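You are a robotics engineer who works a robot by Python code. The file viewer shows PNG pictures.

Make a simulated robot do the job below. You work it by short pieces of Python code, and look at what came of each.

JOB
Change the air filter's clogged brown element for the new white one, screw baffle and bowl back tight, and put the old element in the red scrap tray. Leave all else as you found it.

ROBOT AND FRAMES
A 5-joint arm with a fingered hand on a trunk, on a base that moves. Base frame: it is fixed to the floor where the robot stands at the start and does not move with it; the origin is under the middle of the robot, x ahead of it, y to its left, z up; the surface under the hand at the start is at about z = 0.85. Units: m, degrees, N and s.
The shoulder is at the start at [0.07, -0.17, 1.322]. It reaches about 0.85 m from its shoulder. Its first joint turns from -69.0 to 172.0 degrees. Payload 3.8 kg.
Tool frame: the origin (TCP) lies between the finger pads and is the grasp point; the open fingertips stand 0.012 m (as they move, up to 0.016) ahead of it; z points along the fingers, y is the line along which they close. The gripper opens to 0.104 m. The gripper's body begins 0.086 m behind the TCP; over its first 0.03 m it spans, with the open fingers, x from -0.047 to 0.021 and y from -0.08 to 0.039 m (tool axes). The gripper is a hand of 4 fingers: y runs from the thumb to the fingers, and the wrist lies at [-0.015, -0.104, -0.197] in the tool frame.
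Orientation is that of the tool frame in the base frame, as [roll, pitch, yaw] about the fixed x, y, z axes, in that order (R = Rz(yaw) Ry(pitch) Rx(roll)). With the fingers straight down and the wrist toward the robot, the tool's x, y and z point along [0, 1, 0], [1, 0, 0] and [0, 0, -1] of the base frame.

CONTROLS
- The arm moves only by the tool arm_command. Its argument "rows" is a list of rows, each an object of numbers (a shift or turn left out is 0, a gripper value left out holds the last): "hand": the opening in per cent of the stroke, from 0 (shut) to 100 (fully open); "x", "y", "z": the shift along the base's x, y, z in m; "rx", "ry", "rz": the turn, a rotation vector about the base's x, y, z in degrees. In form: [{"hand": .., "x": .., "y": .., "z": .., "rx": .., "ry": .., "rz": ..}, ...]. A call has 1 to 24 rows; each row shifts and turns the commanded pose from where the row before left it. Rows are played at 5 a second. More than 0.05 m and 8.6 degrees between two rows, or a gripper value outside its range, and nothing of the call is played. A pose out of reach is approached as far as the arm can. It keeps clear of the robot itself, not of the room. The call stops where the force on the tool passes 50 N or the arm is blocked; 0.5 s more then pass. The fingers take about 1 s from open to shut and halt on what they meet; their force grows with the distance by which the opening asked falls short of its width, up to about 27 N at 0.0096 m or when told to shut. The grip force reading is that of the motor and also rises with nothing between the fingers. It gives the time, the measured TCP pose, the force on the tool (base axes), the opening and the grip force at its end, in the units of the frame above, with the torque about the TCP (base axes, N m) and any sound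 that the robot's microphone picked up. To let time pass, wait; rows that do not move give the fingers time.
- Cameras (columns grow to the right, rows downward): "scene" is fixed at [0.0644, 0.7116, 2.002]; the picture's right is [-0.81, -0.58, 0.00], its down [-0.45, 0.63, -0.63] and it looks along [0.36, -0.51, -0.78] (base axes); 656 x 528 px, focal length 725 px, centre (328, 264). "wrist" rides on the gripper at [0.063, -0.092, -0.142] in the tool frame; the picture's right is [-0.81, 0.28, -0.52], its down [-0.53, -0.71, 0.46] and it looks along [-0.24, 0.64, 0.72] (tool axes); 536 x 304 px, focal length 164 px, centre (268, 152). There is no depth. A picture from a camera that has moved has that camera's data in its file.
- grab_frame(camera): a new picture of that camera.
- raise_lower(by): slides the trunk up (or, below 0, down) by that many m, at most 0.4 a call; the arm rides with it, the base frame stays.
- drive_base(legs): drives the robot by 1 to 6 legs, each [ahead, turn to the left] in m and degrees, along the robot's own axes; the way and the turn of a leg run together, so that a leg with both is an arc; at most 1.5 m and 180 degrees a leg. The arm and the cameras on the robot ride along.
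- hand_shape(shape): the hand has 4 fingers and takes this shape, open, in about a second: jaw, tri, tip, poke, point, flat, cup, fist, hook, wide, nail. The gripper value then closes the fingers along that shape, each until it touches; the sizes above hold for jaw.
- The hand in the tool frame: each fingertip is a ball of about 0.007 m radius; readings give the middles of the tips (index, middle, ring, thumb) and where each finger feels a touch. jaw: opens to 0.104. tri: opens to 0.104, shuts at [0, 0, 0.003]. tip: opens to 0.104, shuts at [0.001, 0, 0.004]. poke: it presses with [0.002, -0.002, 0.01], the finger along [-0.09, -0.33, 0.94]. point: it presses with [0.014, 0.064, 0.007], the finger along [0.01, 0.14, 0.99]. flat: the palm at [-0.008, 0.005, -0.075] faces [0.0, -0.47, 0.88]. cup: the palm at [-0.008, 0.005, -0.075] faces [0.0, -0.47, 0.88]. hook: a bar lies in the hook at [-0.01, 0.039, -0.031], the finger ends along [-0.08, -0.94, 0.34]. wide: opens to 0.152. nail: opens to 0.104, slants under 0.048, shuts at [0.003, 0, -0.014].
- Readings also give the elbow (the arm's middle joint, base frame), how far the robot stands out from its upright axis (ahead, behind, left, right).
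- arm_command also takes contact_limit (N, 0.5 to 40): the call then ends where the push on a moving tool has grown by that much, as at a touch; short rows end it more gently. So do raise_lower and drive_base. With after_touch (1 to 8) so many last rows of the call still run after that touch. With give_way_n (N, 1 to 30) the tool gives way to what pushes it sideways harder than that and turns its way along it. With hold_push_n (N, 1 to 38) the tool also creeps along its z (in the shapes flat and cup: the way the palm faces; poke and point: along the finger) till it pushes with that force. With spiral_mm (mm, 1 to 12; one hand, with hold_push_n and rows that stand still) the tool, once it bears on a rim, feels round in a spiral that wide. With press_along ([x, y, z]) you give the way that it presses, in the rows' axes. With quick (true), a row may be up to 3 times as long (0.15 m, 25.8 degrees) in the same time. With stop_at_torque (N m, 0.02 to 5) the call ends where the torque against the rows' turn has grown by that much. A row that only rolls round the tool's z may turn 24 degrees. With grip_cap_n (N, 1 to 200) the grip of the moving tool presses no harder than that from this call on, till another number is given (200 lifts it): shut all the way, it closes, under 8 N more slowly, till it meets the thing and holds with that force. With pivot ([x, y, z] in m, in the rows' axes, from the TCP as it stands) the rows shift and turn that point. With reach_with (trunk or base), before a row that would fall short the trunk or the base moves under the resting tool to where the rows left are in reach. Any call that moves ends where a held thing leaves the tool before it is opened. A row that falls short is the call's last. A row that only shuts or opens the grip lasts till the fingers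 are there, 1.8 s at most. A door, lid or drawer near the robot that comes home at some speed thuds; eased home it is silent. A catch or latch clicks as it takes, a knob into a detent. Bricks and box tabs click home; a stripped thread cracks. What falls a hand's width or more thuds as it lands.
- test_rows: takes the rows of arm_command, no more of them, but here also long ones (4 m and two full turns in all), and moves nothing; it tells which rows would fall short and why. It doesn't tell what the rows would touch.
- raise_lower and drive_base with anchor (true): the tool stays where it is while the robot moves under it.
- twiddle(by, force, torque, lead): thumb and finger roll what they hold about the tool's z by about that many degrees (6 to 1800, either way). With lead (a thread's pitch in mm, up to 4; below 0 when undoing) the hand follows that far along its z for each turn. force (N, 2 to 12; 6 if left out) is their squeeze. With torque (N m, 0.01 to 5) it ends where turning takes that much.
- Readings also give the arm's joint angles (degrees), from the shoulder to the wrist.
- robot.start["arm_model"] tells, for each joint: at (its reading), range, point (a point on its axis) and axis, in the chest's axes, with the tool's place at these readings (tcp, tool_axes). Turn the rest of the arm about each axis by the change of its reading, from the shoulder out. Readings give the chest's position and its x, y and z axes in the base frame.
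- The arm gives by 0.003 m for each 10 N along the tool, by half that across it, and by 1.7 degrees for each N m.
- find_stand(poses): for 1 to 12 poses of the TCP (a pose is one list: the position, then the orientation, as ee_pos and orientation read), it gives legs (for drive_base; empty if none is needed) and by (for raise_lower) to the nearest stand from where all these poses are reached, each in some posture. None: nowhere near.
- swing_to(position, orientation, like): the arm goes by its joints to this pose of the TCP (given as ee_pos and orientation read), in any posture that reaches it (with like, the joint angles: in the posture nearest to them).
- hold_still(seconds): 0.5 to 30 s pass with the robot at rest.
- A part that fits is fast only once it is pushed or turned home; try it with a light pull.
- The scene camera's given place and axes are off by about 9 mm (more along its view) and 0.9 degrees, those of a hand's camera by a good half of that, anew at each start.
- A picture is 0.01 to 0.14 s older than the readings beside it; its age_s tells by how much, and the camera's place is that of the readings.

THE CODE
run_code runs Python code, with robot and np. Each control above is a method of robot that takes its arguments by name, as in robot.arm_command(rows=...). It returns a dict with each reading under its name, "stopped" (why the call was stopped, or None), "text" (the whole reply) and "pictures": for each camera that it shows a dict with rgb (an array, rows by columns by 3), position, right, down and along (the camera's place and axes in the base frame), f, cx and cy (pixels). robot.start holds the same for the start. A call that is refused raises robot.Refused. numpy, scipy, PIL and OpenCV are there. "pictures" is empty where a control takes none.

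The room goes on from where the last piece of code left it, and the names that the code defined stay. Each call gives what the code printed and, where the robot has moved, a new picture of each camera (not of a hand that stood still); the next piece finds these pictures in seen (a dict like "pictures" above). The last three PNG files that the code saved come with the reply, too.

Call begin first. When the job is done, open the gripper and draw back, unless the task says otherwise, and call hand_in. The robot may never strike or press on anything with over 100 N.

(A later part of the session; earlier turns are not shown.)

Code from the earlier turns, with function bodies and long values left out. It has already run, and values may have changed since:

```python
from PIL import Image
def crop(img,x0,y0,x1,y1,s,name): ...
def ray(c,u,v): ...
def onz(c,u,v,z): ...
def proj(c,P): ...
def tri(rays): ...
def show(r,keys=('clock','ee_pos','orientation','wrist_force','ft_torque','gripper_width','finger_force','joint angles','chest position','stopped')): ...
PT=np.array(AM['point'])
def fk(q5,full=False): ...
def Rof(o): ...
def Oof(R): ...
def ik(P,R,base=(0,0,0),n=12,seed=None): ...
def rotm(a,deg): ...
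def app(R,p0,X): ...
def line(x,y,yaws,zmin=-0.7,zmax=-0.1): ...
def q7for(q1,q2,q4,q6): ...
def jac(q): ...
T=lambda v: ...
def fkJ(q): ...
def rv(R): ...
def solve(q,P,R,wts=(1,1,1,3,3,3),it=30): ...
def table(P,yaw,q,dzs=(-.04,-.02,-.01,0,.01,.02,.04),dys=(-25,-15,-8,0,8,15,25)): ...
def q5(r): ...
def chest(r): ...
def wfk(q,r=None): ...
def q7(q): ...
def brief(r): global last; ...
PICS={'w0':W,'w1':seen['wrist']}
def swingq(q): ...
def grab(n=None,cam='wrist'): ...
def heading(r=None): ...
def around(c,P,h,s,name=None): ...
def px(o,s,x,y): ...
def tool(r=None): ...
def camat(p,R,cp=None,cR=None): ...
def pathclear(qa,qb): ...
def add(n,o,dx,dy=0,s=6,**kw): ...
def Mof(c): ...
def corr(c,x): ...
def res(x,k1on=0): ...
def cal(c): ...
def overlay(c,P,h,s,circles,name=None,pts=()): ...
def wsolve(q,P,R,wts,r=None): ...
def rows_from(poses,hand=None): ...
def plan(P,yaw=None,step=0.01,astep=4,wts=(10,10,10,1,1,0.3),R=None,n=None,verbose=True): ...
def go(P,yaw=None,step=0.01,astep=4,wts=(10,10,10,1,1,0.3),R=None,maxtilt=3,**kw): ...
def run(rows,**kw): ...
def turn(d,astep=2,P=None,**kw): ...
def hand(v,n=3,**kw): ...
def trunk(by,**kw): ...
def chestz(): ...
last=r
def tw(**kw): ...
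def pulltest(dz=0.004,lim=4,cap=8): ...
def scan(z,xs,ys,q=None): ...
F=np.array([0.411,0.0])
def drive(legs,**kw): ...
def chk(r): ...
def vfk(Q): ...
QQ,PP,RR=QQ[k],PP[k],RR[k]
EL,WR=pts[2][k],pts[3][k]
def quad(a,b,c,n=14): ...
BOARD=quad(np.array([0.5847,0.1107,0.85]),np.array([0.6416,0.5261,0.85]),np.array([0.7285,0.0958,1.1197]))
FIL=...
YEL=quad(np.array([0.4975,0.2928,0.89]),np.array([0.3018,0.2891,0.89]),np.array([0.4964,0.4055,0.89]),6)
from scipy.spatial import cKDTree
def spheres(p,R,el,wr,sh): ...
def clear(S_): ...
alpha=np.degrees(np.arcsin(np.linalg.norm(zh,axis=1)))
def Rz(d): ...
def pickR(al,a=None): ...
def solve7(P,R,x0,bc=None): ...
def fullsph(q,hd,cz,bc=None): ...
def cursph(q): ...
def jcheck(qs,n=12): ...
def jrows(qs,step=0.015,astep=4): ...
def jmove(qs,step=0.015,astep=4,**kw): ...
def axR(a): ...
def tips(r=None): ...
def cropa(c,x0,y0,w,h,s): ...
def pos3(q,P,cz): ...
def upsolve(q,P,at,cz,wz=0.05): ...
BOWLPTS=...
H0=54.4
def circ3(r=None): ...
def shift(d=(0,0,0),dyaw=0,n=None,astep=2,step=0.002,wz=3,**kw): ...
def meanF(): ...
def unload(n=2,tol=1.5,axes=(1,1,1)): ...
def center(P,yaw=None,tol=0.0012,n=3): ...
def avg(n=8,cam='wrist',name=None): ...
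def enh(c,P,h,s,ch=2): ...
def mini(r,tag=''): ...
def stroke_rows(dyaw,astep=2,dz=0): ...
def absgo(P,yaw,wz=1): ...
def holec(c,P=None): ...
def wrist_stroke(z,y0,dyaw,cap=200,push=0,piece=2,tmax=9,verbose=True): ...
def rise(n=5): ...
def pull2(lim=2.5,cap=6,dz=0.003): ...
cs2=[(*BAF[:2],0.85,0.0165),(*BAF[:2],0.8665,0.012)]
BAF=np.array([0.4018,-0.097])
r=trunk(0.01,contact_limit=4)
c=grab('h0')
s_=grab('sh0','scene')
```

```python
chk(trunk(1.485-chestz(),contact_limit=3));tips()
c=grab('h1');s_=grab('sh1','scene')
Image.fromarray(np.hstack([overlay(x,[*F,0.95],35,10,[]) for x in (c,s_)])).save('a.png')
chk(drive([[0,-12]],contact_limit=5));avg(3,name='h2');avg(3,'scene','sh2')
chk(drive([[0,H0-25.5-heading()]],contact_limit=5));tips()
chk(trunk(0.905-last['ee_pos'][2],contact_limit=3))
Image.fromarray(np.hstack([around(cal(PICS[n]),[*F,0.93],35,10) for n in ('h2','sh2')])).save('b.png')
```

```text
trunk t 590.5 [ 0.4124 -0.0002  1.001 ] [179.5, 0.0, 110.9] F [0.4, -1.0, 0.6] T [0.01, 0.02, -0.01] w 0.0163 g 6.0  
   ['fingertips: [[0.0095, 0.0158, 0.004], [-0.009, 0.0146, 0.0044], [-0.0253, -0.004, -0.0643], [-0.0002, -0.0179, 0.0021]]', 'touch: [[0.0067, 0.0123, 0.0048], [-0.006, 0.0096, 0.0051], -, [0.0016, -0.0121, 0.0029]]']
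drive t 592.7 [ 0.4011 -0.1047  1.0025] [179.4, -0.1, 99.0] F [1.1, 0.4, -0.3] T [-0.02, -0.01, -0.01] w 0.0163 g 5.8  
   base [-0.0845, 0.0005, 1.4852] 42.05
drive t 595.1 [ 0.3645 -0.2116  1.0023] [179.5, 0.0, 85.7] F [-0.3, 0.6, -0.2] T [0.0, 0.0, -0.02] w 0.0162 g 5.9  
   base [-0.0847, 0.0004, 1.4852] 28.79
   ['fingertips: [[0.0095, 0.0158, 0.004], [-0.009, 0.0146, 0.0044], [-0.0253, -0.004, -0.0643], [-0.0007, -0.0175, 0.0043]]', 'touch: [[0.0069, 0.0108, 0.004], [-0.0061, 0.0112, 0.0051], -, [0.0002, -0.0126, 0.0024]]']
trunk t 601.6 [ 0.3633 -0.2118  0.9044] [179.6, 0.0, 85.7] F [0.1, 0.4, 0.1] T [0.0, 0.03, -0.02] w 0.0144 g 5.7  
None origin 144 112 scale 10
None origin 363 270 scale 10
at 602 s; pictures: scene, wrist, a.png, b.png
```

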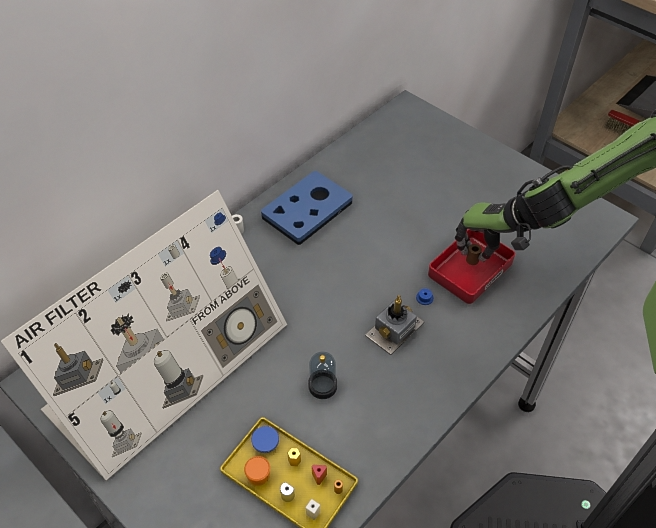

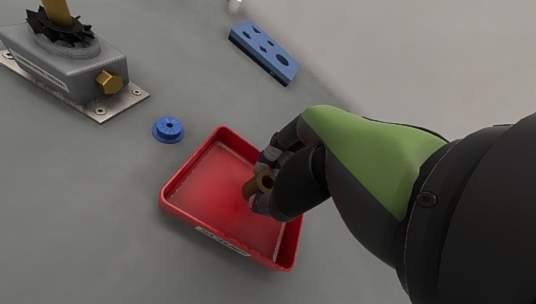

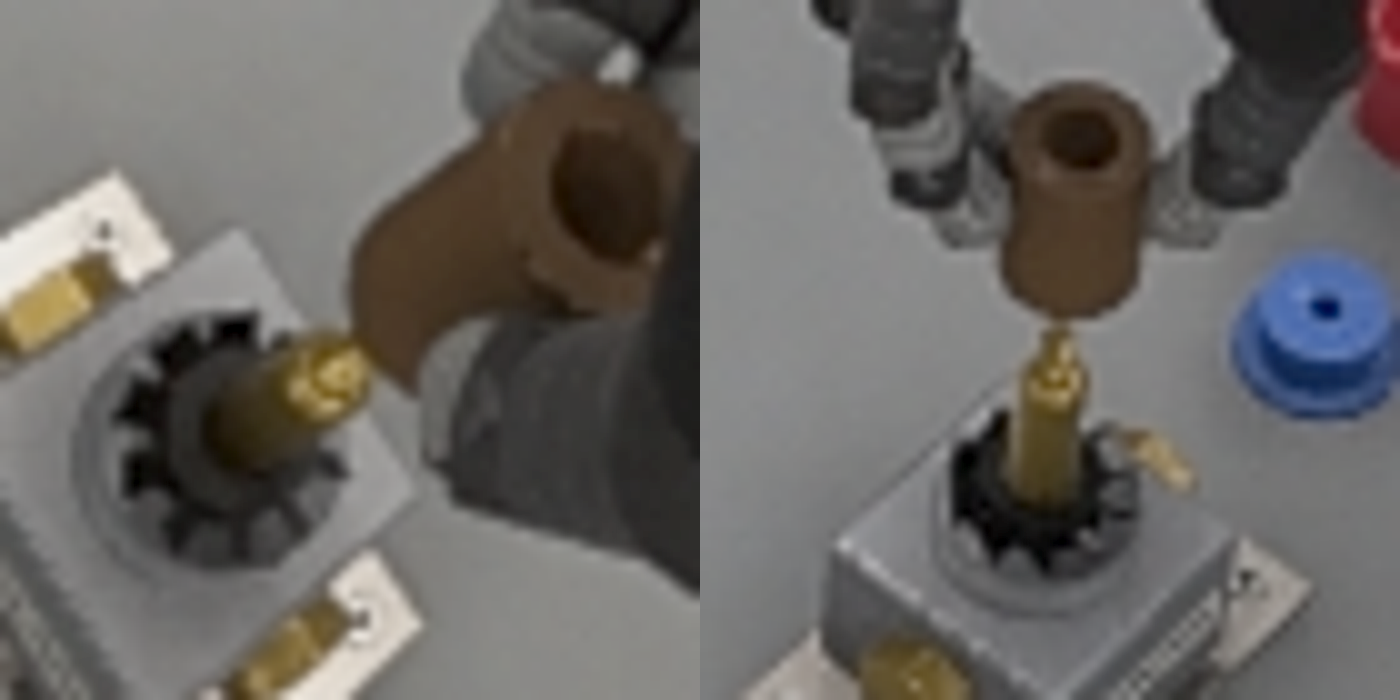

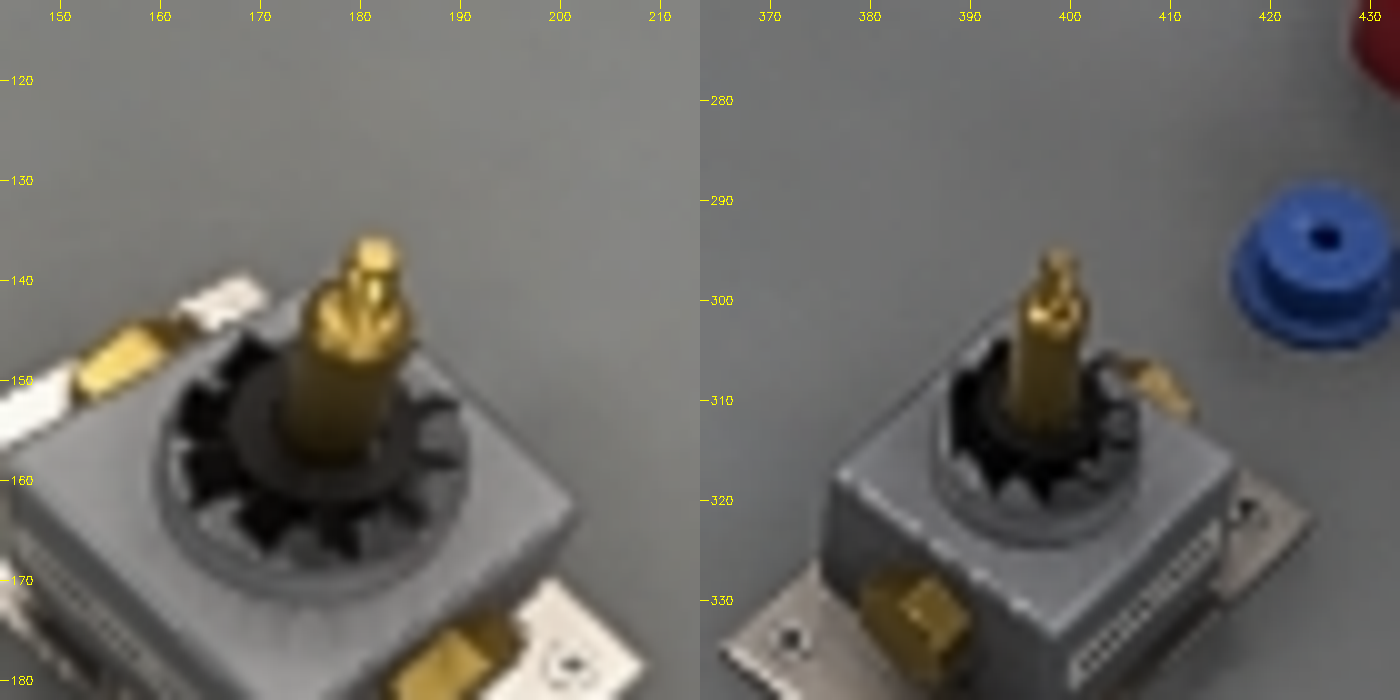

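```python
tips();grab('h3')
r=trunk(-0.035,contact_limit=2);tips()
assert r['stopped']
hand(0,3,grip_cap_n=3);hand(27,3);hand(36,3)
chk(trunk(0.04,contact_limit=2))
c=grab('h4');s_=grab('sh4','scene')
chk(trunk(1.485-chestz()))
Image.fromarray(np.hstack([overlay(x,[0.364,-0.212,0.87],58,6,[]) for x in (c,s_)])).save('a.png')
Image.fromarray(np.hstack([cropa(PICS[n],230,150,70,80,6) for n in ('h0','h1','h3')])).save('b.png')
```

```text
['fingertips: [[0.0095, 0.0158, 0.004], [-0.009, 0.0146, 0.0044], [-0.0253, -0.004, -0.0643], [0.0008, -0.018, 0.0043]]', 'touch: [[0.0057, 0.0121, 0.0035], [-0.0075, 0.0101, 0.0045], -, [-0.0005, -0.0125, 0.004]]']
trunk t 604.0 [ 0.3643 -0.2125  0.8796] [179.6, 0.1, 85.7] F [-0.2, 0.1, 0.6] T [0.0, -0.01, 0.0] w 0.0149 g 6.0 the force on the tool changed by as much as was asked; the commanded pose is now the measured one 
   ['fingertips: [[0.0095, 0.0158, 0.004], [-0.009, 0.0146, 0.0044], [-0.0253, -0.004, -0.0643], [-0.0003, -0.0177, 0.0031]]', 'touch: [[0.0067, 0.0123, 0.0042], [-0.0077, 0.0101, 0.0039], -, [0.0002, -0.0118, 0.0042]]']
hand t 604.9 [ 0.3643 -0.2124  0.8801] [179.5, 0.1, 85.7] F [-0.08, -0.02, -0.22] T [0.02, 0.02, 0.02] w 0.0175 g 2.9  
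hand t 606.5 [ 0.3642 -0.2124  0.8801] [179.5, 0.1, 85.7] F [-0.1, 0.06, -0.09] T [0.0, 0.02, 0.01] w 0.0265 g 0.0  
hand t 607.9 [ 0.3642 -0.2124  0.8801] [179.5, 0.1, 85.7] F [0.04, -0.02, 0.04] T [-0.01, 0.02, 0.01] w 0.035 g 0.1  
trunk t 610.9 [ 0.3633 -0.2122  0.9179] [179.6, 0.0, 85.7] F [0.8, 0.0, 0.7] T [-0.01, 0.03, -0.01] w 0.035 g 0.1  
trunk t 612.5 [ 0.3645 -0.2129  1.0025] [179.5, 0.0, 85.7] F [0.0, -0.8, -0.5] T [0.01, 0.01, -0.03] w 0.035 g 0.0
at 612 s; pictures: scene, wrist, a.png, b.png
```

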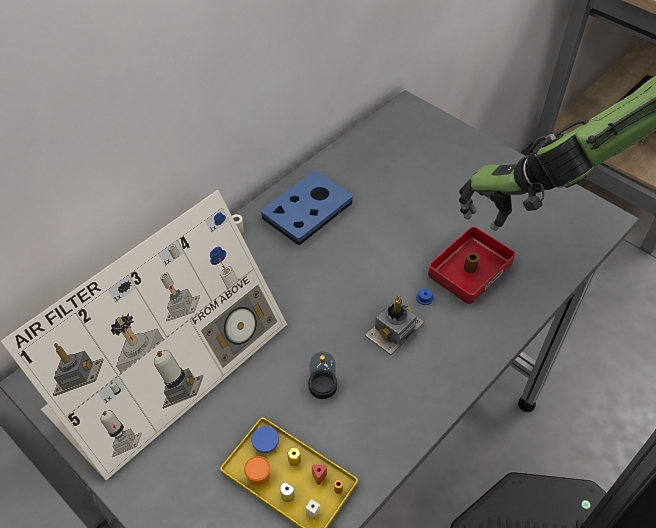

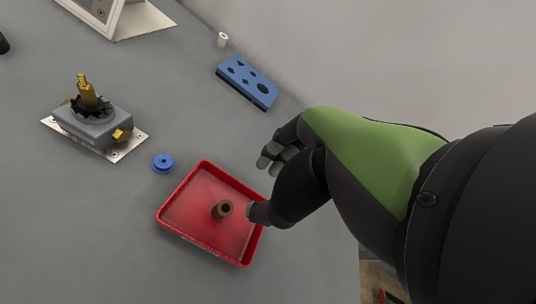

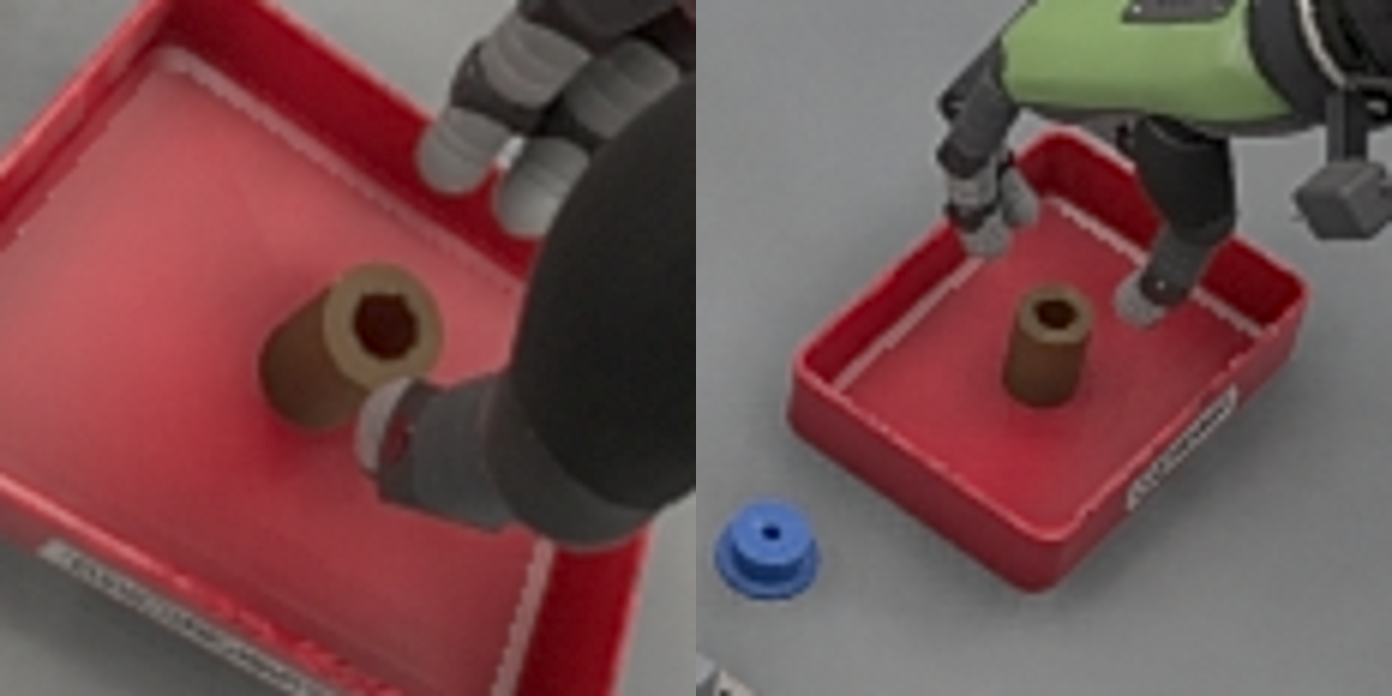

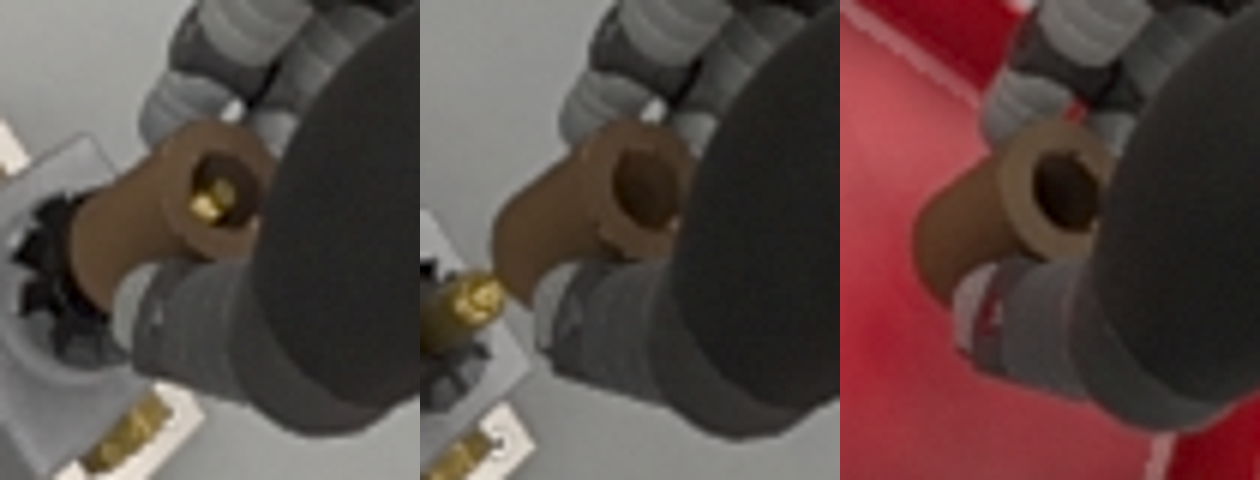

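```python
E=np.array([0.8174,-0.0227])
def lineov(c,P,h,s):
    pts=[[0.7768+(0.9375-0.7768)*t,-0.6348+(0.5067+0.6348)*t,0.85] for t in np.linspace(0.3,0.75,25)]
    return overlay(c,P,h,s,[(*E,0.85,0.012),(*E,0.885,0.012)],pts=pts)
c=avg(3,name='i0')
Image.fromarray(np.vstack([np.hstack([lineov(PICS[n],[*E,0.86],35,8) for n in ns]) for ns in (('w1','c2'),('i0','s0'))])).save('a.png')
crop(c['rgb'],150,0,536,304,3,'b.png')
```

```text
at 612 s; pictures: a.png, b.png
```

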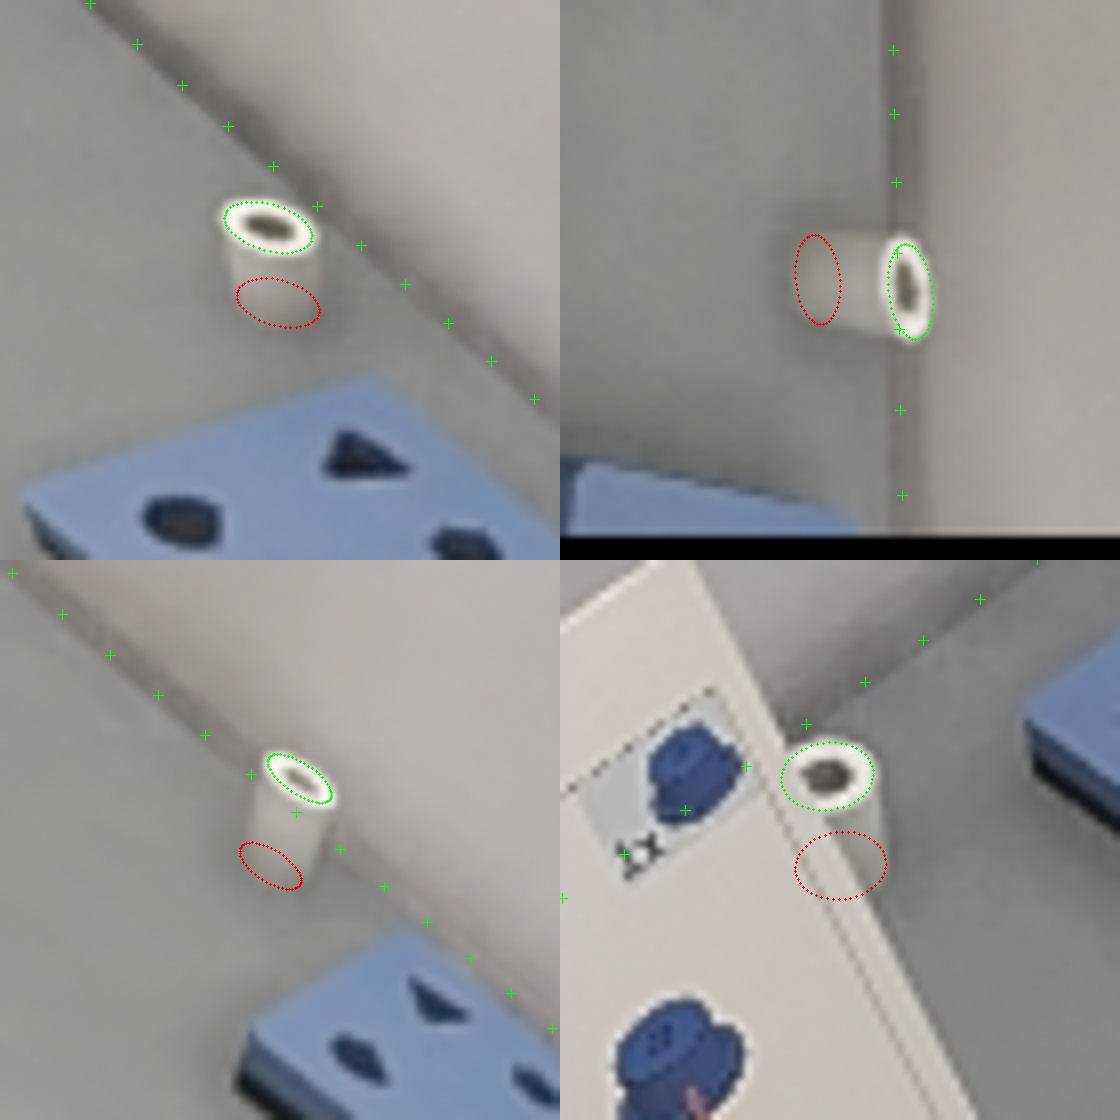

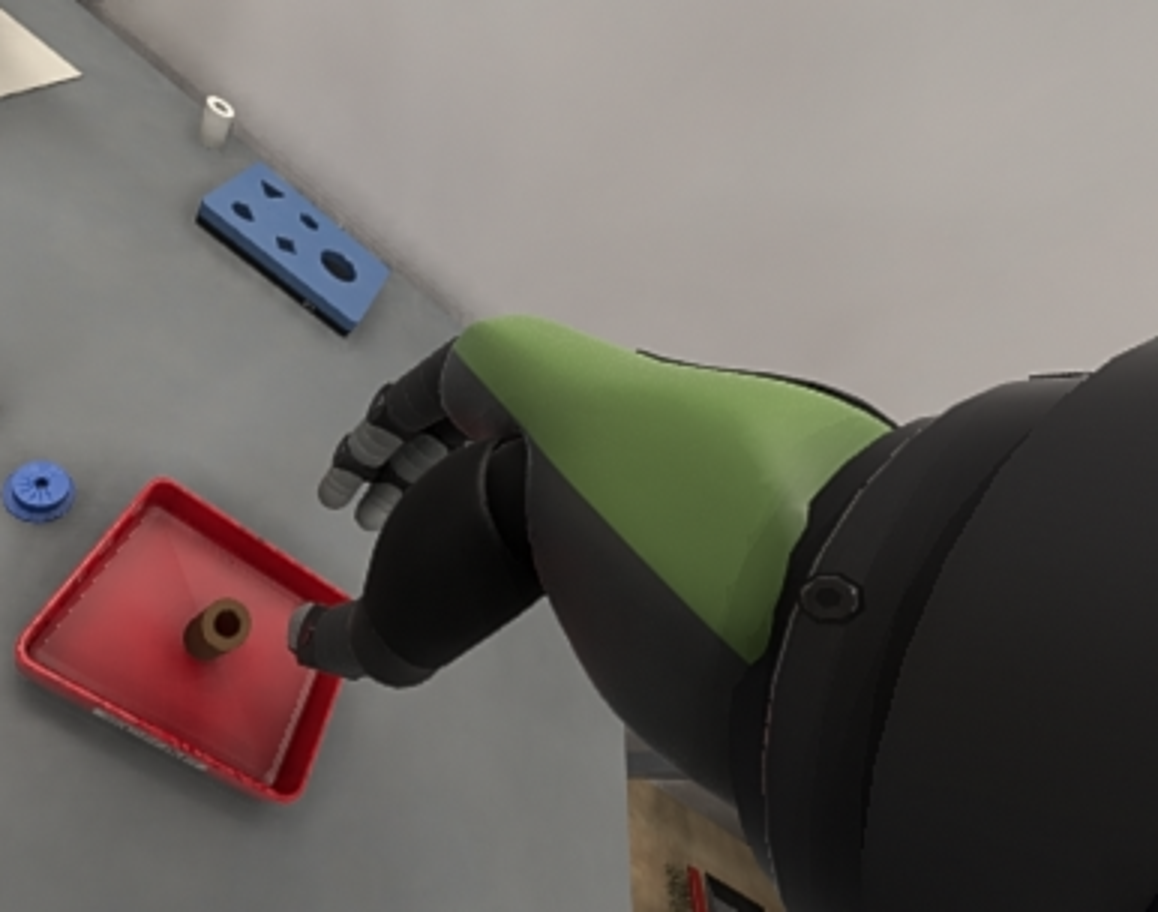

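```python
SPH=np.array([[.009,.028,.004,.008],[0,-.028,.003,.008],[-.009,.028,.004,.008],[.009,.043,-.01,.009],[-.009,.043,-.01,.009],[.01,.055,-.03,.01],[-.01,.055,-.03,.01],
 [.01,.033,-.072,.013],[-.035,.028,-.075,.013],[-.03,.03,-.04,.01],[0,-.036,-.025,.011],[0,-.04,-.06,.02],[-.012,0.0,-.09,.036],[-.012,-.045,-.11,.038],[-.015,-.075,-.155,.042],[-.015,-.104,-.197,.05],[.068,-.092,-.142,.028]])
BLUE=quad(np.array([0.7738,-0.2534,0.872]),np.array([0.7961,-0.0763,0.872]),np.array([0.6655,-0.2337,0.872]),10)
BSIDE=np.vstack([quad(np.array([0.5847,0.1107,0.852]),np.array([0.6416,0.5261,0.852]),np.array([0.7762,0.0883,0.852]),8),quad(np.array([0.7762,0.0883,0.85]),np.array([0.831,0.5029,0.85]),np.array([0.7285,0.0958,1.1197]),8)])
OB=cKDTree(np.vstack([BOARD,FIL,YEL,BOWLPTS,BLUE,BSIDE]))
WN=np.array([0.9902,-0.1394]);W0=np.array([0.861,-0.0227])
def clear3(S_):
    P=np.array([s[0] for s in S_]);r_=np.array([s[1] for s in S_])
    return (OB.query(P)[0]-r_).min(),(P[:,2]-r_-0.85).min(),((W0-P[:,:2])@WN-r_).min()
def clear(S_):
    P=np.array([s[0] for s in S_]);r_=np.array([s[1] for s in S_])
    return min((OB.query(P)[0]-r_).min(),(P[5:,2]-r_[5:]-0.85).min(),((W0-P[:,:2])@WN-r_).min())
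GE=np.array([*E,0.877])
rad=np.hypot(PP[:,0],PP[:,1]);k=np.where((alpha<45)&(rad>0.62)&(PP[:,2]<-0.3))[0];print(len(k))
rng=np.random.default_rng(5);out=[]
for i in rng.choice(k,9000):
    yt=rng.uniform(20,110)   # world direction of tool y
    h=(yt-np.degrees(np.arctan2(RR[i,1,1],RR[i,0,1]))+180)%360-180
    Rb=Rz(h);o_=GE-Rb@PP[i]
    edge=(0.206+0.14*o_[1]-o_[0])
    if edge<0.10 or abs(o_[1])>0.3: continue
    cl=clear3(spheres(GE,Rb@RR[i],o_+Rb@EL[i],o_+Rb@WR[i],o_+Rb@PT[1]))
    out.append((min(cl[0],cl[2]),i,alpha[i]*np.sign(RR[i,2,0]),yt,o_[0],o_[1],h,o_[2],edge,*cl))
out=np.array(out);print(len(out))
for lo_,hi_ in ((-45,-35),(-35,-25),(-25,-15),(-15,0),(0,45)):
    m=out[(out[:,2]>lo_)&(out[:,2]<hi_)];m=m[np.argsort(-m[:,0])][:5];print(lo_,hi_)
    for x in m: print('  ',np.round(x[2:],3),np.round(QQ[int(x[1])]))
```

```text
19609
842
-45 -35
   [-35.437  76.391   0.118   0.252  39.234   1.298   0.123   0.023   0.011
   0.023] [-41.  79.  67.  22.  29.]
   [-35.587  76.996  -0.047  -0.234  91.65    1.247   0.22    0.022   0.011
   0.023] [-46.  79.  36.  16.  67.]
   [-38.262  75.367   0.098   0.083  46.207   1.282   0.12    0.022   0.01
   0.022] [-38.  81.  87.  -5.  34.]
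   [-37.189  77.109   0.067  -0.078  62.16    1.286   0.128   0.022   0.01
   0.023] [-39.  81.  84. -13.  44.]
   [-37.366 104.883   0.101   0.078  46.837   1.255   0.116   0.022   0.01
   0.023] [-42.  87.  72.  32.  23.]
-35 -25
   [-25.585 100.65    0.034  -0.044  69.332   1.268   0.165   0.025   0.012
   0.025] [-46.  83.  47.  44.  43.]
   [-27.17  101.628   0.04    0.116  58.522   1.22    0.182   0.025   0.011
   0.024] [-47.  85.  37.  61.  36.]
   [-25.49   93.874   0.093   0.083  56.942   1.312   0.125   0.024   0.012
   0.028] [-47.  80.  60.  36.  36.]
   [-28.545  98.85    0.037   0.12   66.964   1.25    0.186   0.024   0.011
   0.026] [-44.  75.  23.  66.  33.]
   [-31.006 101.869  -0.018  -0.08   71.741   1.197   0.212   0.024   0.011
   0.024] [-43.  87.  38.  49.  45.]
-25 -15
   [-22.191  88.767   0.064  -0.098  67.127   1.285   0.128   0.024   0.012
   0.024] [-48.  88.  67.  20.  57.]
   [-22.664  97.302   0.082  -0.107  58.249   1.219   0.109   0.025   0.012
   0.023] [-46. 102.  76.  23.  58.]
   [-24.108  84.834   0.069  -0.132  55.99    1.187   0.118   0.023   0.012
   0.024] [-47. 111.  82.   8.  74.]
   [-24.495  85.464   0.006  -0.282  93.357   1.261   0.16    0.023   0.012
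   0.024] [-49.  81.  38.  28.  71.]
   [-24.495  84.984   0.004  -0.276  92.877   1.261   0.163   0.023   0.012
   0.024] [-49.  81.  38.  28.  71.]
-15 0
   [-13.842  83.395   0.114   0.14   50.477   1.288   0.112   0.024   0.013
   0.014] [-52.  88.  60.  39.  54.]
   [-13.793  81.434  -0.012  -0.049  79.714   1.194   0.211   0.023   0.013
   0.013] [-51.  83.  19.  61.  73.]
   [-13.793  90.815   0.004  -0.184  89.096   1.194   0.177   0.026   0.013
   0.009] [-51.  83.  19.  61.  73.]
   [-13.873  67.54   -0.029  -0.073  71.447   1.194   0.225   0.022   0.013
   0.007] [-54.  95.  39.  38.  89.]
   [-12.456  62.196   0.071   0.02   72.648   1.368   0.138   0.022   0.013
   0.004] [-48.  70.  50.  22.  70.]
0 45
   [ 3.063 64.376  0.102 -0.001 55.622  1.258  0.104  0.022  0.015 -0.015] [-53.  97.  67.  31.  92.]
   [ 5.004 67.931  0.073 -0.007 64.168  1.25   0.133  0.022  0.014 -0.017] [-53.  90.  49.  47.  90.]
   [ 8.658 30.067  0.046 -0.093 81.485  1.338  0.147  0.031  0.014 -0.02 ] [-52.  74.  48.  18. 120.]
   [10.852 32.76   0.028 -0.198 71.991  1.228  0.15   0.03   0.013 -0.023] [-58. 102.  59.  16. 140.]
   [16.044 25.714  0.05   0.046 59.91   1.269  0.163  0.031  0.013 -0.023] [-50.  87.  54.  27. 123.]
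at 612 s; pictures: none, as the robot has not moved
```

```python
def leanR(lean,yt): return Rof([180,lean,yt+90])
print(leanR(24,92))
hN=heading();bcN=np.array(last['chest position'])[:2]+0.135*np.array([np.cos(np.radians(hN)),np.sin(np.radians(hN))]);print(bcN)
for lean in (22,26):
  for yt in (80,90,100):
    for cz in (1.24,1.29):
        x,e=solve7(GE,leanR(lean,yt),np.array([-46,83,47,44,43,62,cz]),bcN)
        cl=np.array([clear3(fullsph(x[:5],x[5],z,bcN)) for z in np.linspace(x[6],1.485,12)])
        print(lean,yt,np.round(x,2),round(abs(e[:6]).max(),2),np.round(cl.min(0),3),np.round(cl[:,0],3)[[0,3,6,9,11]])
```

```text
[[-0.913  -0.0349  0.4065]
 [-0.0319  0.9994  0.0142]
 [-0.4067  0.     -0.9135]]
[0.0344 0.0651]
22 80 [-47.82  92.57  58.75  30.41  59.64  54.83   1.24] 0.0 [0.023 0.012 0.019] [0.023 0.066 0.077 0.085 0.093]
22 80 [-47.07  80.36  48.19  35.04  53.86  63.55   1.29] 0.0 [0.023 0.012 0.019] [0.023 0.056 0.072 0.079 0.084]
22 90 [-47.95  88.53  48.57  44.56  51.22  58.93   1.24] 0.0 [0.024 0.012 0.025] [0.024 0.062 0.073 0.08  0.087]
22 90 [-45.97  71.78  24.91  57.92  45.35  73.75   1.29] 0.0 [0.024 0.012 0.025] [0.024 0.058 0.067 0.075 0.08 ]
22 100 [-48.23  78.31  24.37  67.71  42.21  70.56   1.24] 0.0 [0.026 0.012 0.018] [0.026 0.061 0.07  0.078 0.085]
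22 100 [-48.23  78.31  24.37  67.71  42.21  70.56   1.24] 0.0 [0.026 0.012 0.018] [0.026 0.061 0.07  0.078 0.085]
26 80 [-46.03  92.53  63.53  24.15  55.92  53.16   1.24] 0.0 [0.023 0.011 0.023] [0.023 0.065 0.075 0.084 0.091]
26 80 [-45.23  81.24  54.53  27.85  50.    60.68   1.29] 0.0 [0.023 0.011 0.023] [0.023 0.056 0.07  0.077 0.083]
26 90 [-45.96  89.35  54.65  37.86  47.76  56.22   1.24] 0.0 [0.023 0.011 0.028] [0.023 0.061 0.071 0.079 0.085]
26 90 [-45.06  76.89  41.32  44.4   42.17  65.82   1.29] 0.0 [0.023 0.011 0.028] [0.023 0.057 0.066 0.073 0.078]
26 100 [-46.66  84.27  40.83  54.5   39.75  62.19   1.24] 0.0 [0.025 0.011 0.025] [0.025 0.061 0.07  0.076 0.083]
26 100 [-45.51  74.18  24.36  64.23  36.57  71.77   1.26] 0.0 [0.025 0.011 0.025] [0.025 0.061 0.067 0.074 0.079]
at 612 s; pictures: none, as the robot has not moved
```

```python
chk(drive([[0.135,0]],contact_limit=10))
BC=np.array(last['chest position'])[:2]
RE=leanR(25,88)
x,e=solve7(GE,RE,np.array([-46,85,52,37,47,59,1.26]));print(x);qE=x[:5];hE=x[5]
qEs=qE.copy();qEs[2]+=9;qEs[3]+=4
jcheck([q5(last),qEs])
for h in np.linspace(heading(),hE,7): print(round(h,1),np.round(clear3(fullsph(qEs,h,1.485)),3),np.round(clear3(fullsph(qE,h,1.485)),3))
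```

```text
drive t 615.7 [ 0.482  -0.1465  1.0045] [179.6, 0.1, 85.8] F [0.2, -0.1, 0.7] T [-0.01, 0.02, 0.0] w 0.035 g 0.0  
   base [0.0349, 0.0654, 1.4858] 28.93
[-46.3501  85.5452  51.7493  37.9939  48.0674  59.1019   1.26  ]
clear [0.135 0.153 0.151 0.145 0.134 0.129 0.13  0.137 0.148 0.156 0.146 0.139] 
  z [1.   0.99 0.99 0.99 0.99 0.99 1.   1.01 1.02 1.04 1.06 1.09] 
  x [0.48 0.5  0.52 0.54 0.55 0.57 0.59 0.6  0.61 0.63 0.64 0.65] 
  y [-0.15 -0.16 -0.17 -0.19 -0.21 -0.23 -0.24 -0.26 -0.28 -0.29 -0.31 -0.32]
28.9 [0.212 0.224 0.139] [0.254 0.237 0.107]
34.0 [0.204 0.224 0.117] [0.227 0.237 0.079]
39.0 [0.202 0.224 0.101] [0.215 0.237 0.056]
44.0 [0.179 0.224 0.09 ] [0.215 0.237 0.04 ]
49.0 [0.119 0.224 0.085] [0.192 0.237 0.029]
54.1 [0.058 0.224 0.082] [0.134 0.237 0.025]
59.1 [-0.003  0.224  0.075] [0.083 0.237 0.026]
at 616 s; pictures: scene, wrist
```

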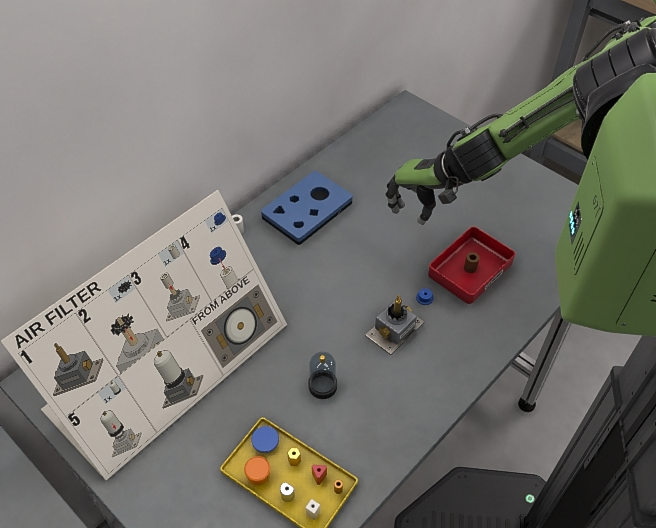

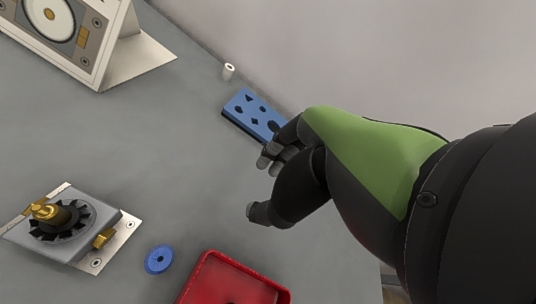

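```python
jcheck([q5(last),qE],8)
chk(jmove([qE],step=0.02,astep=5,contact_limit=8))
assert abs(q5(last)-qE).max()<2
chk(drive([[0,48-heading()]],contact_limit=5))
c=avg(3,name='j0')
overlay(c,[*E,0.87],35,10,[(*E,0.85,0.012),(*E,0.885,0.012)],'a.png');
```

```text
clear [0.135 0.15  0.134 0.121 0.13  0.143 0.124 0.107] 
  z [1.   0.99 0.98 0.98 1.   1.02 1.06 1.1 ] 
  x [0.48 0.51 0.54 0.57 0.6  0.63 0.65 0.67] 
  y [-0.15 -0.18 -0.22 -0.26 -0.3  -0.34 -0.37 -0.4 ]
 t 630.7 [ 0.668  -0.406   1.1029] [179.9, 25.3, 147.9] F [0.3, -0.3, -0.3] T [0.0, -0.01, -0.01] w 0.035 g 0.0  
   q [-46.2  85.5  51.7  38.   47.8]
drive t 633.9 [ 0.7844 -0.1739  1.103 ] [179.9, 25.1, 166.9] F [0.3, 0.5, 0.5] T [0.02, 0.03, -0.02] w 0.035 g 0.1  
   base [0.0328, 0.0645, 1.4866] 47.89
at 634 s; pictures: scene, wrist, a.png
```

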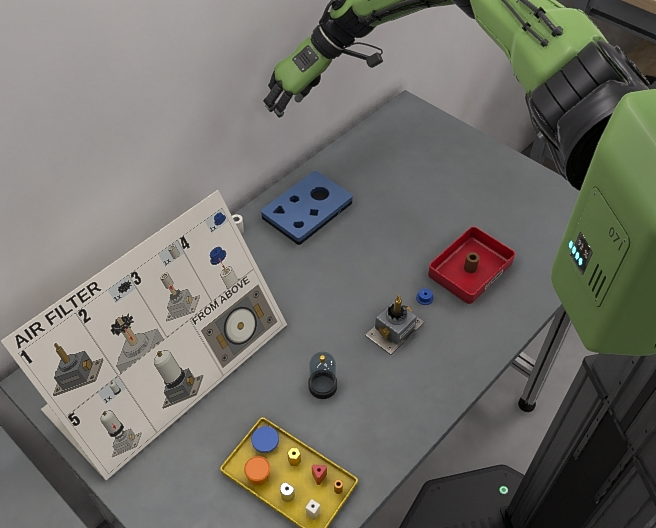

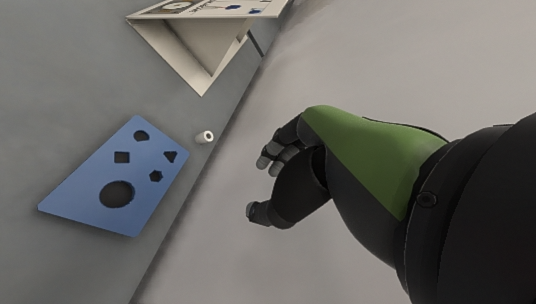

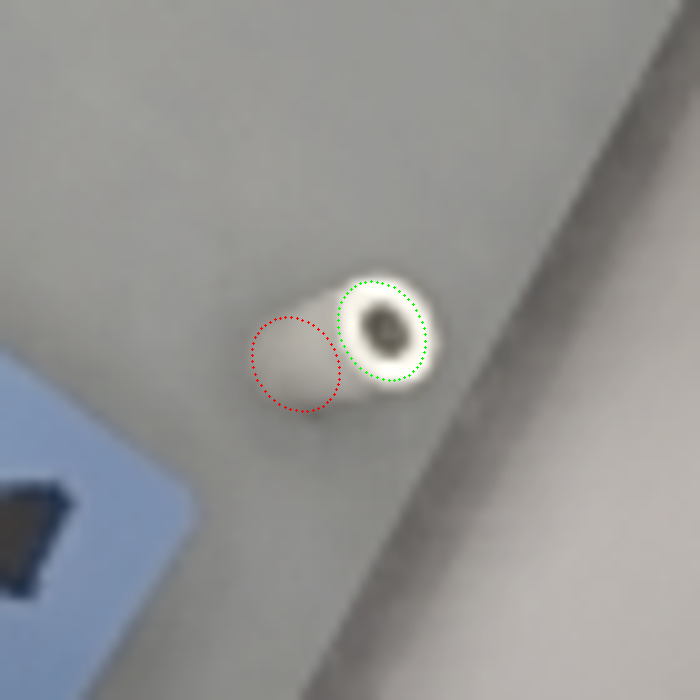

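```python
def turn_to(P,**kw):
    b=np.array(last['chest position'])[:2];p=np.array(last['ee_pos'])[:2]
    d=np.degrees(np.arctan2(*(np.array(P[:2])-b)[::-1])-np.arctan2(*(p-b)[::-1]));return chk(drive([[0,float(d)]],**kw))
turn_to(E,contact_limit=4)
chk(trunk(0.935-last['ee_pos'][2],contact_limit=3))
c=avg(3,name='j1')
overlay(c,[*E,0.87],35,10,[(*E,0.85,0.012),(*E,0.885,0.012)],'a.png');
```

```text
drive t 636.2 [ 0.8158 -0.0222  1.1029] [179.9, 25.0, 178.2] F [-0.2, 0.3, -0.5] T [0.03, -0.01, 0.0] w 0.035 g 0.0  
   base [0.0328, 0.0642, 1.4866] 59.17
trunk t 647.2 [ 0.8174 -0.0229  0.9344] [179.8, 25.2, 178.0] F [0.1, -0.6, 0.1] T [0.0, 0.0, 0.02] w 0.035 g 0.1
at 647 s; pictures: scene, wrist, a.png
```

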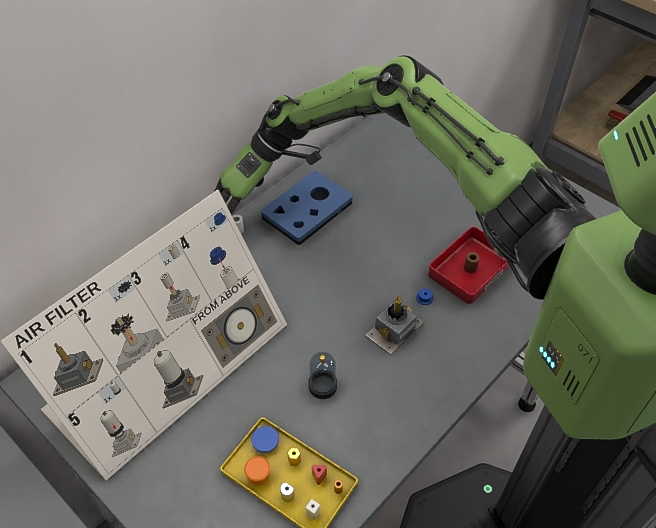

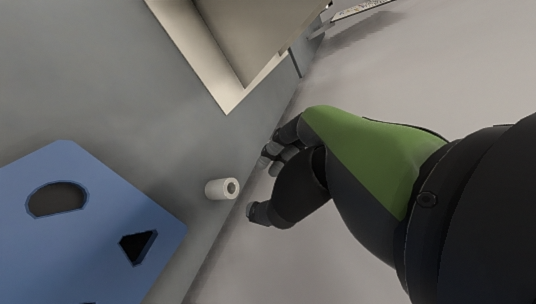

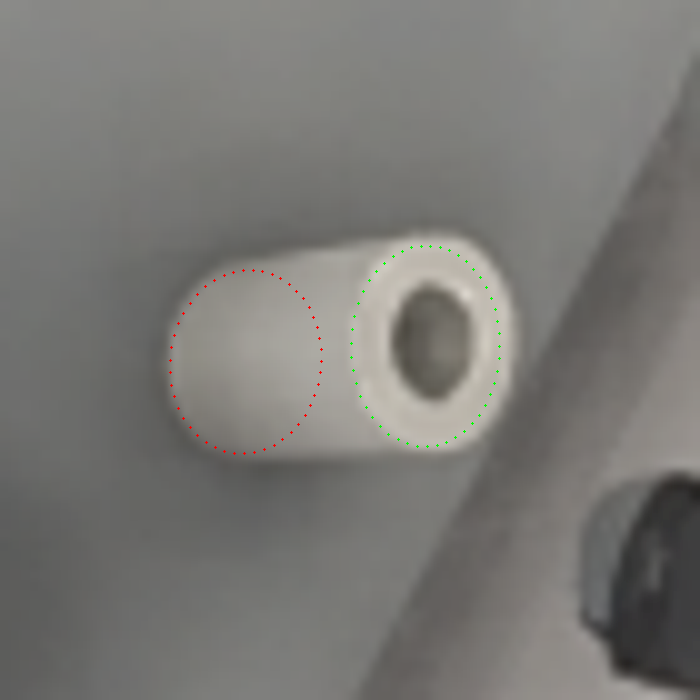

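```python
hand(40)
chk(trunk(0.8775-last['ee_pos'][2],contact_limit=2))
c=avg(2,name='j2')
hand(0,4,grip_cap_n=3);tips()
hand(0,3,grip_cap_n=7);tips()
c2=avg(2,name='j3')
Image.fromarray(np.hstack([overlay(x,[*E,0.87],35,10,[(*E,0.85,0.0125),(*E,0.886,0.0125)]) for x in (c,c2)])).save('a.png')
```

```text
hand t 648.2 [ 0.8173 -0.023   0.9345] [179.8, 25.3, 178.0] F [0.1, -0.32, -0.13] T [0.01, 0.03, -0.01] w 0.0391 g 0.2  
trunk t 652.4 [ 0.8166 -0.0227  0.8778] [179.8, 25.2, 178.0] F [-0.5, -0.4, 0.2] T [-0.05, 0.02, 0.0] w 0.0391 g 0.0  
hand t 654.0 [ 0.8164 -0.0228  0.878 ] [179.8, 25.3, 178.0] F [0.06, 0.04, 0.07] T [0.0, -0.04, 0.02] w 0.0175 g 3.1  
   ['fingertips: [[0.0086, 0.016, 0.004], [-0.0089, 0.0173, 0.0038], [-0.0253, -0.007, -0.0597], [-0.0008, -0.0186, 0.0047]]', 'touch: [[0.0069, 0.0114, 0.0045], [-0.0081, 0.0112, 0.0025], -, [-0.0006, -0.0129, 0.0036]]']
hand t 654.9 [ 0.8164 -0.0228  0.8781] [179.8, 25.3, 178.0] F [0.02, -0.07, 0.09] T [0.02, 0.0, -0.02] w 0.0166 g 6.9  
   ['fingertips: [[0.0089, 0.0156, 0.0045], [-0.0089, 0.0173, 0.0038], [-0.0256, -0.0055, -0.0652], [-0.0008, -0.0178, 0.0038]]', 'touch: [[0.008, 0.0113, 0.0051], [-0.008, 0.0125, 0.0038], -, [-0.0017, -0.0132, 0.0041]]']
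at 655 s; pictures: scene, wrist, a.png
```

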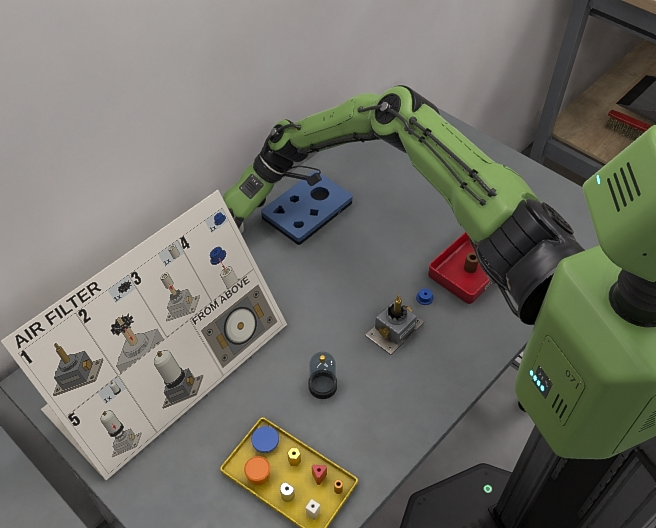

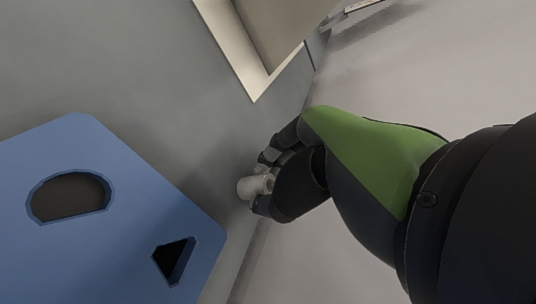

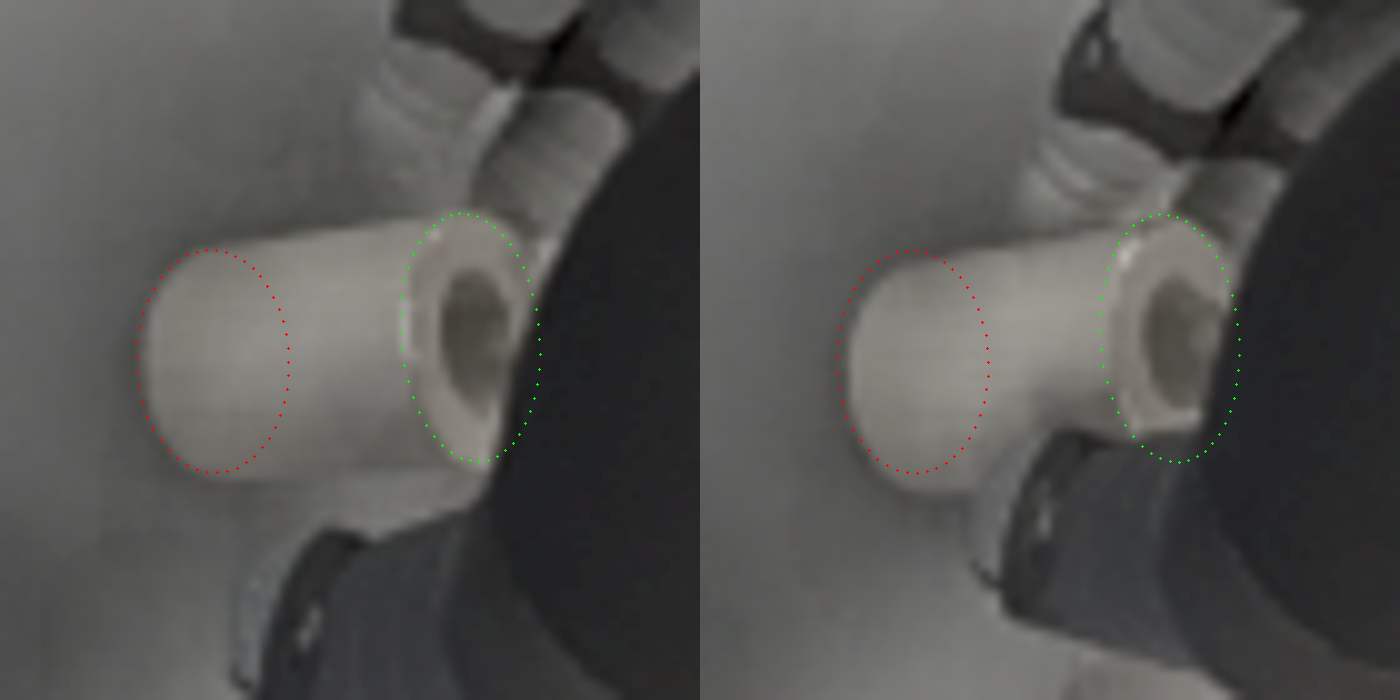

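```python
p,R=tool();AT=R.T@np.array([0,0,1.]);print(AT)
chk(trunk(0.06,contact_limit=3));tips();avg(2,name='j4')
BF=np.array([-0.0845,0.0])
k=np.where((abs(alpha-25)<1.5)&(RR[:,2,0]<0)&(abs(rad-0.495)<0.012)&(PP[:,2]>-0.48)&(PP[:,2]<-0.3))[0];print(len(k))
out=[]
for i in k:
    h=np.degrees(np.arctan2(*(F-BF)[::-1])-np.arctan2(PP[i,1],PP[i,0]))
    cz=0.94-PP[i,2];S_=fullsph(QQ[i],h,cz,BF)
    out.append((np.abs(QQ[i]-qE).max(),i,h,cz,clear3(S_[12:])[0]))
out.sort()
for x in out[:12]: print(np.round(QQ[x[1]]),PP[x[1]],np.round(x[2:],3),np.round(Oof(Rz(x[2])@RR[x[1]])))
Image.fromarray(np.hstack([cropa(PICS[n],225,150,70,80,7) for n in ('j3','j4')])).save('a.png')
```

```text
[-0.4274  0.0032 -0.9041]
trunk t 659.1 [ 0.817  -0.0229  0.9383] [179.8, 25.2, 178.0] F [0.2, 0.4, 0.2] T [0.0, -0.03, 0.01] w 0.0171 g 6.8  
   ['fingertips: [[0.0089, 0.0156, 0.0045], [-0.0092, 0.0161, 0.0045], [-0.0244, -0.0035, -0.0651], [-0.0008, -0.0178, 0.0038]]', 'touch: [[0.0078, 0.0114, 0.0057], [-0.0082, 0.0113, 0.003], -, [-0.0024, -0.013, 0.004]]']
32
[-49. 118. 113.  26.  22.] [ 0.3973 -0.2814 -0.3386] [35.306  1.279  0.031] [-180.   24. -131.]
[-48.  70. 121. -28.  29.] [ 0.334  -0.3739 -0.4478] [48.224  1.388  0.028] [-180.   25.  172.]
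[-49.  74. 123. -24.  27.] [ 0.3366 -0.3542 -0.4367] [46.456  1.377  0.031] [-180.   26.  178.]
[-47. 102. 124.  -9.  37.] [ 0.3972 -0.3018 -0.3624] [37.223  1.302  0.029] [-180.   25. -167.]
[-47. 104. 125.  -8.  37.] [ 0.3997 -0.2917 -0.3537] [36.122  1.294  0.029] [-180.   25. -165.]
[-49.  80. 126. -28.  34.] [ 0.3471 -0.345  -0.4173] [44.819  1.357  0.031] [-180.   24.  175.]
[-45. 103. 128. -18.  43.] [ 0.4031 -0.298  -0.3482] [36.477  1.288  0.028] [-180.   25. -174.]
[-47.  79. 132. -40.  37.] [ 0.3506 -0.3385 -0.3949] [43.996  1.335  0.031] [-180.   26.  168.]
[-44.  62. 129. -43.  27.] [ 0.3284 -0.3545 -0.4324] [47.192  1.372  0.033] [-180.   26.  162.]
[-46.  87. 135. -47.  51.] [ 0.3633 -0.3474 -0.3731] [43.719  1.313  0.028] [-180.   25.  160.]
[-41.  62. 132. -58.  41.] [ 0.3238 -0.3749 -0.4201] [49.181  1.36   0.03 ] [-180.   24.  146.]
[-42.  66. 135. -61.  43.] [ 0.3279 -0.373  -0.4014] [48.683  1.341  0.029] [-180.   25.  146.]
at 659 s; pictures: scene, wrist, a.png
```

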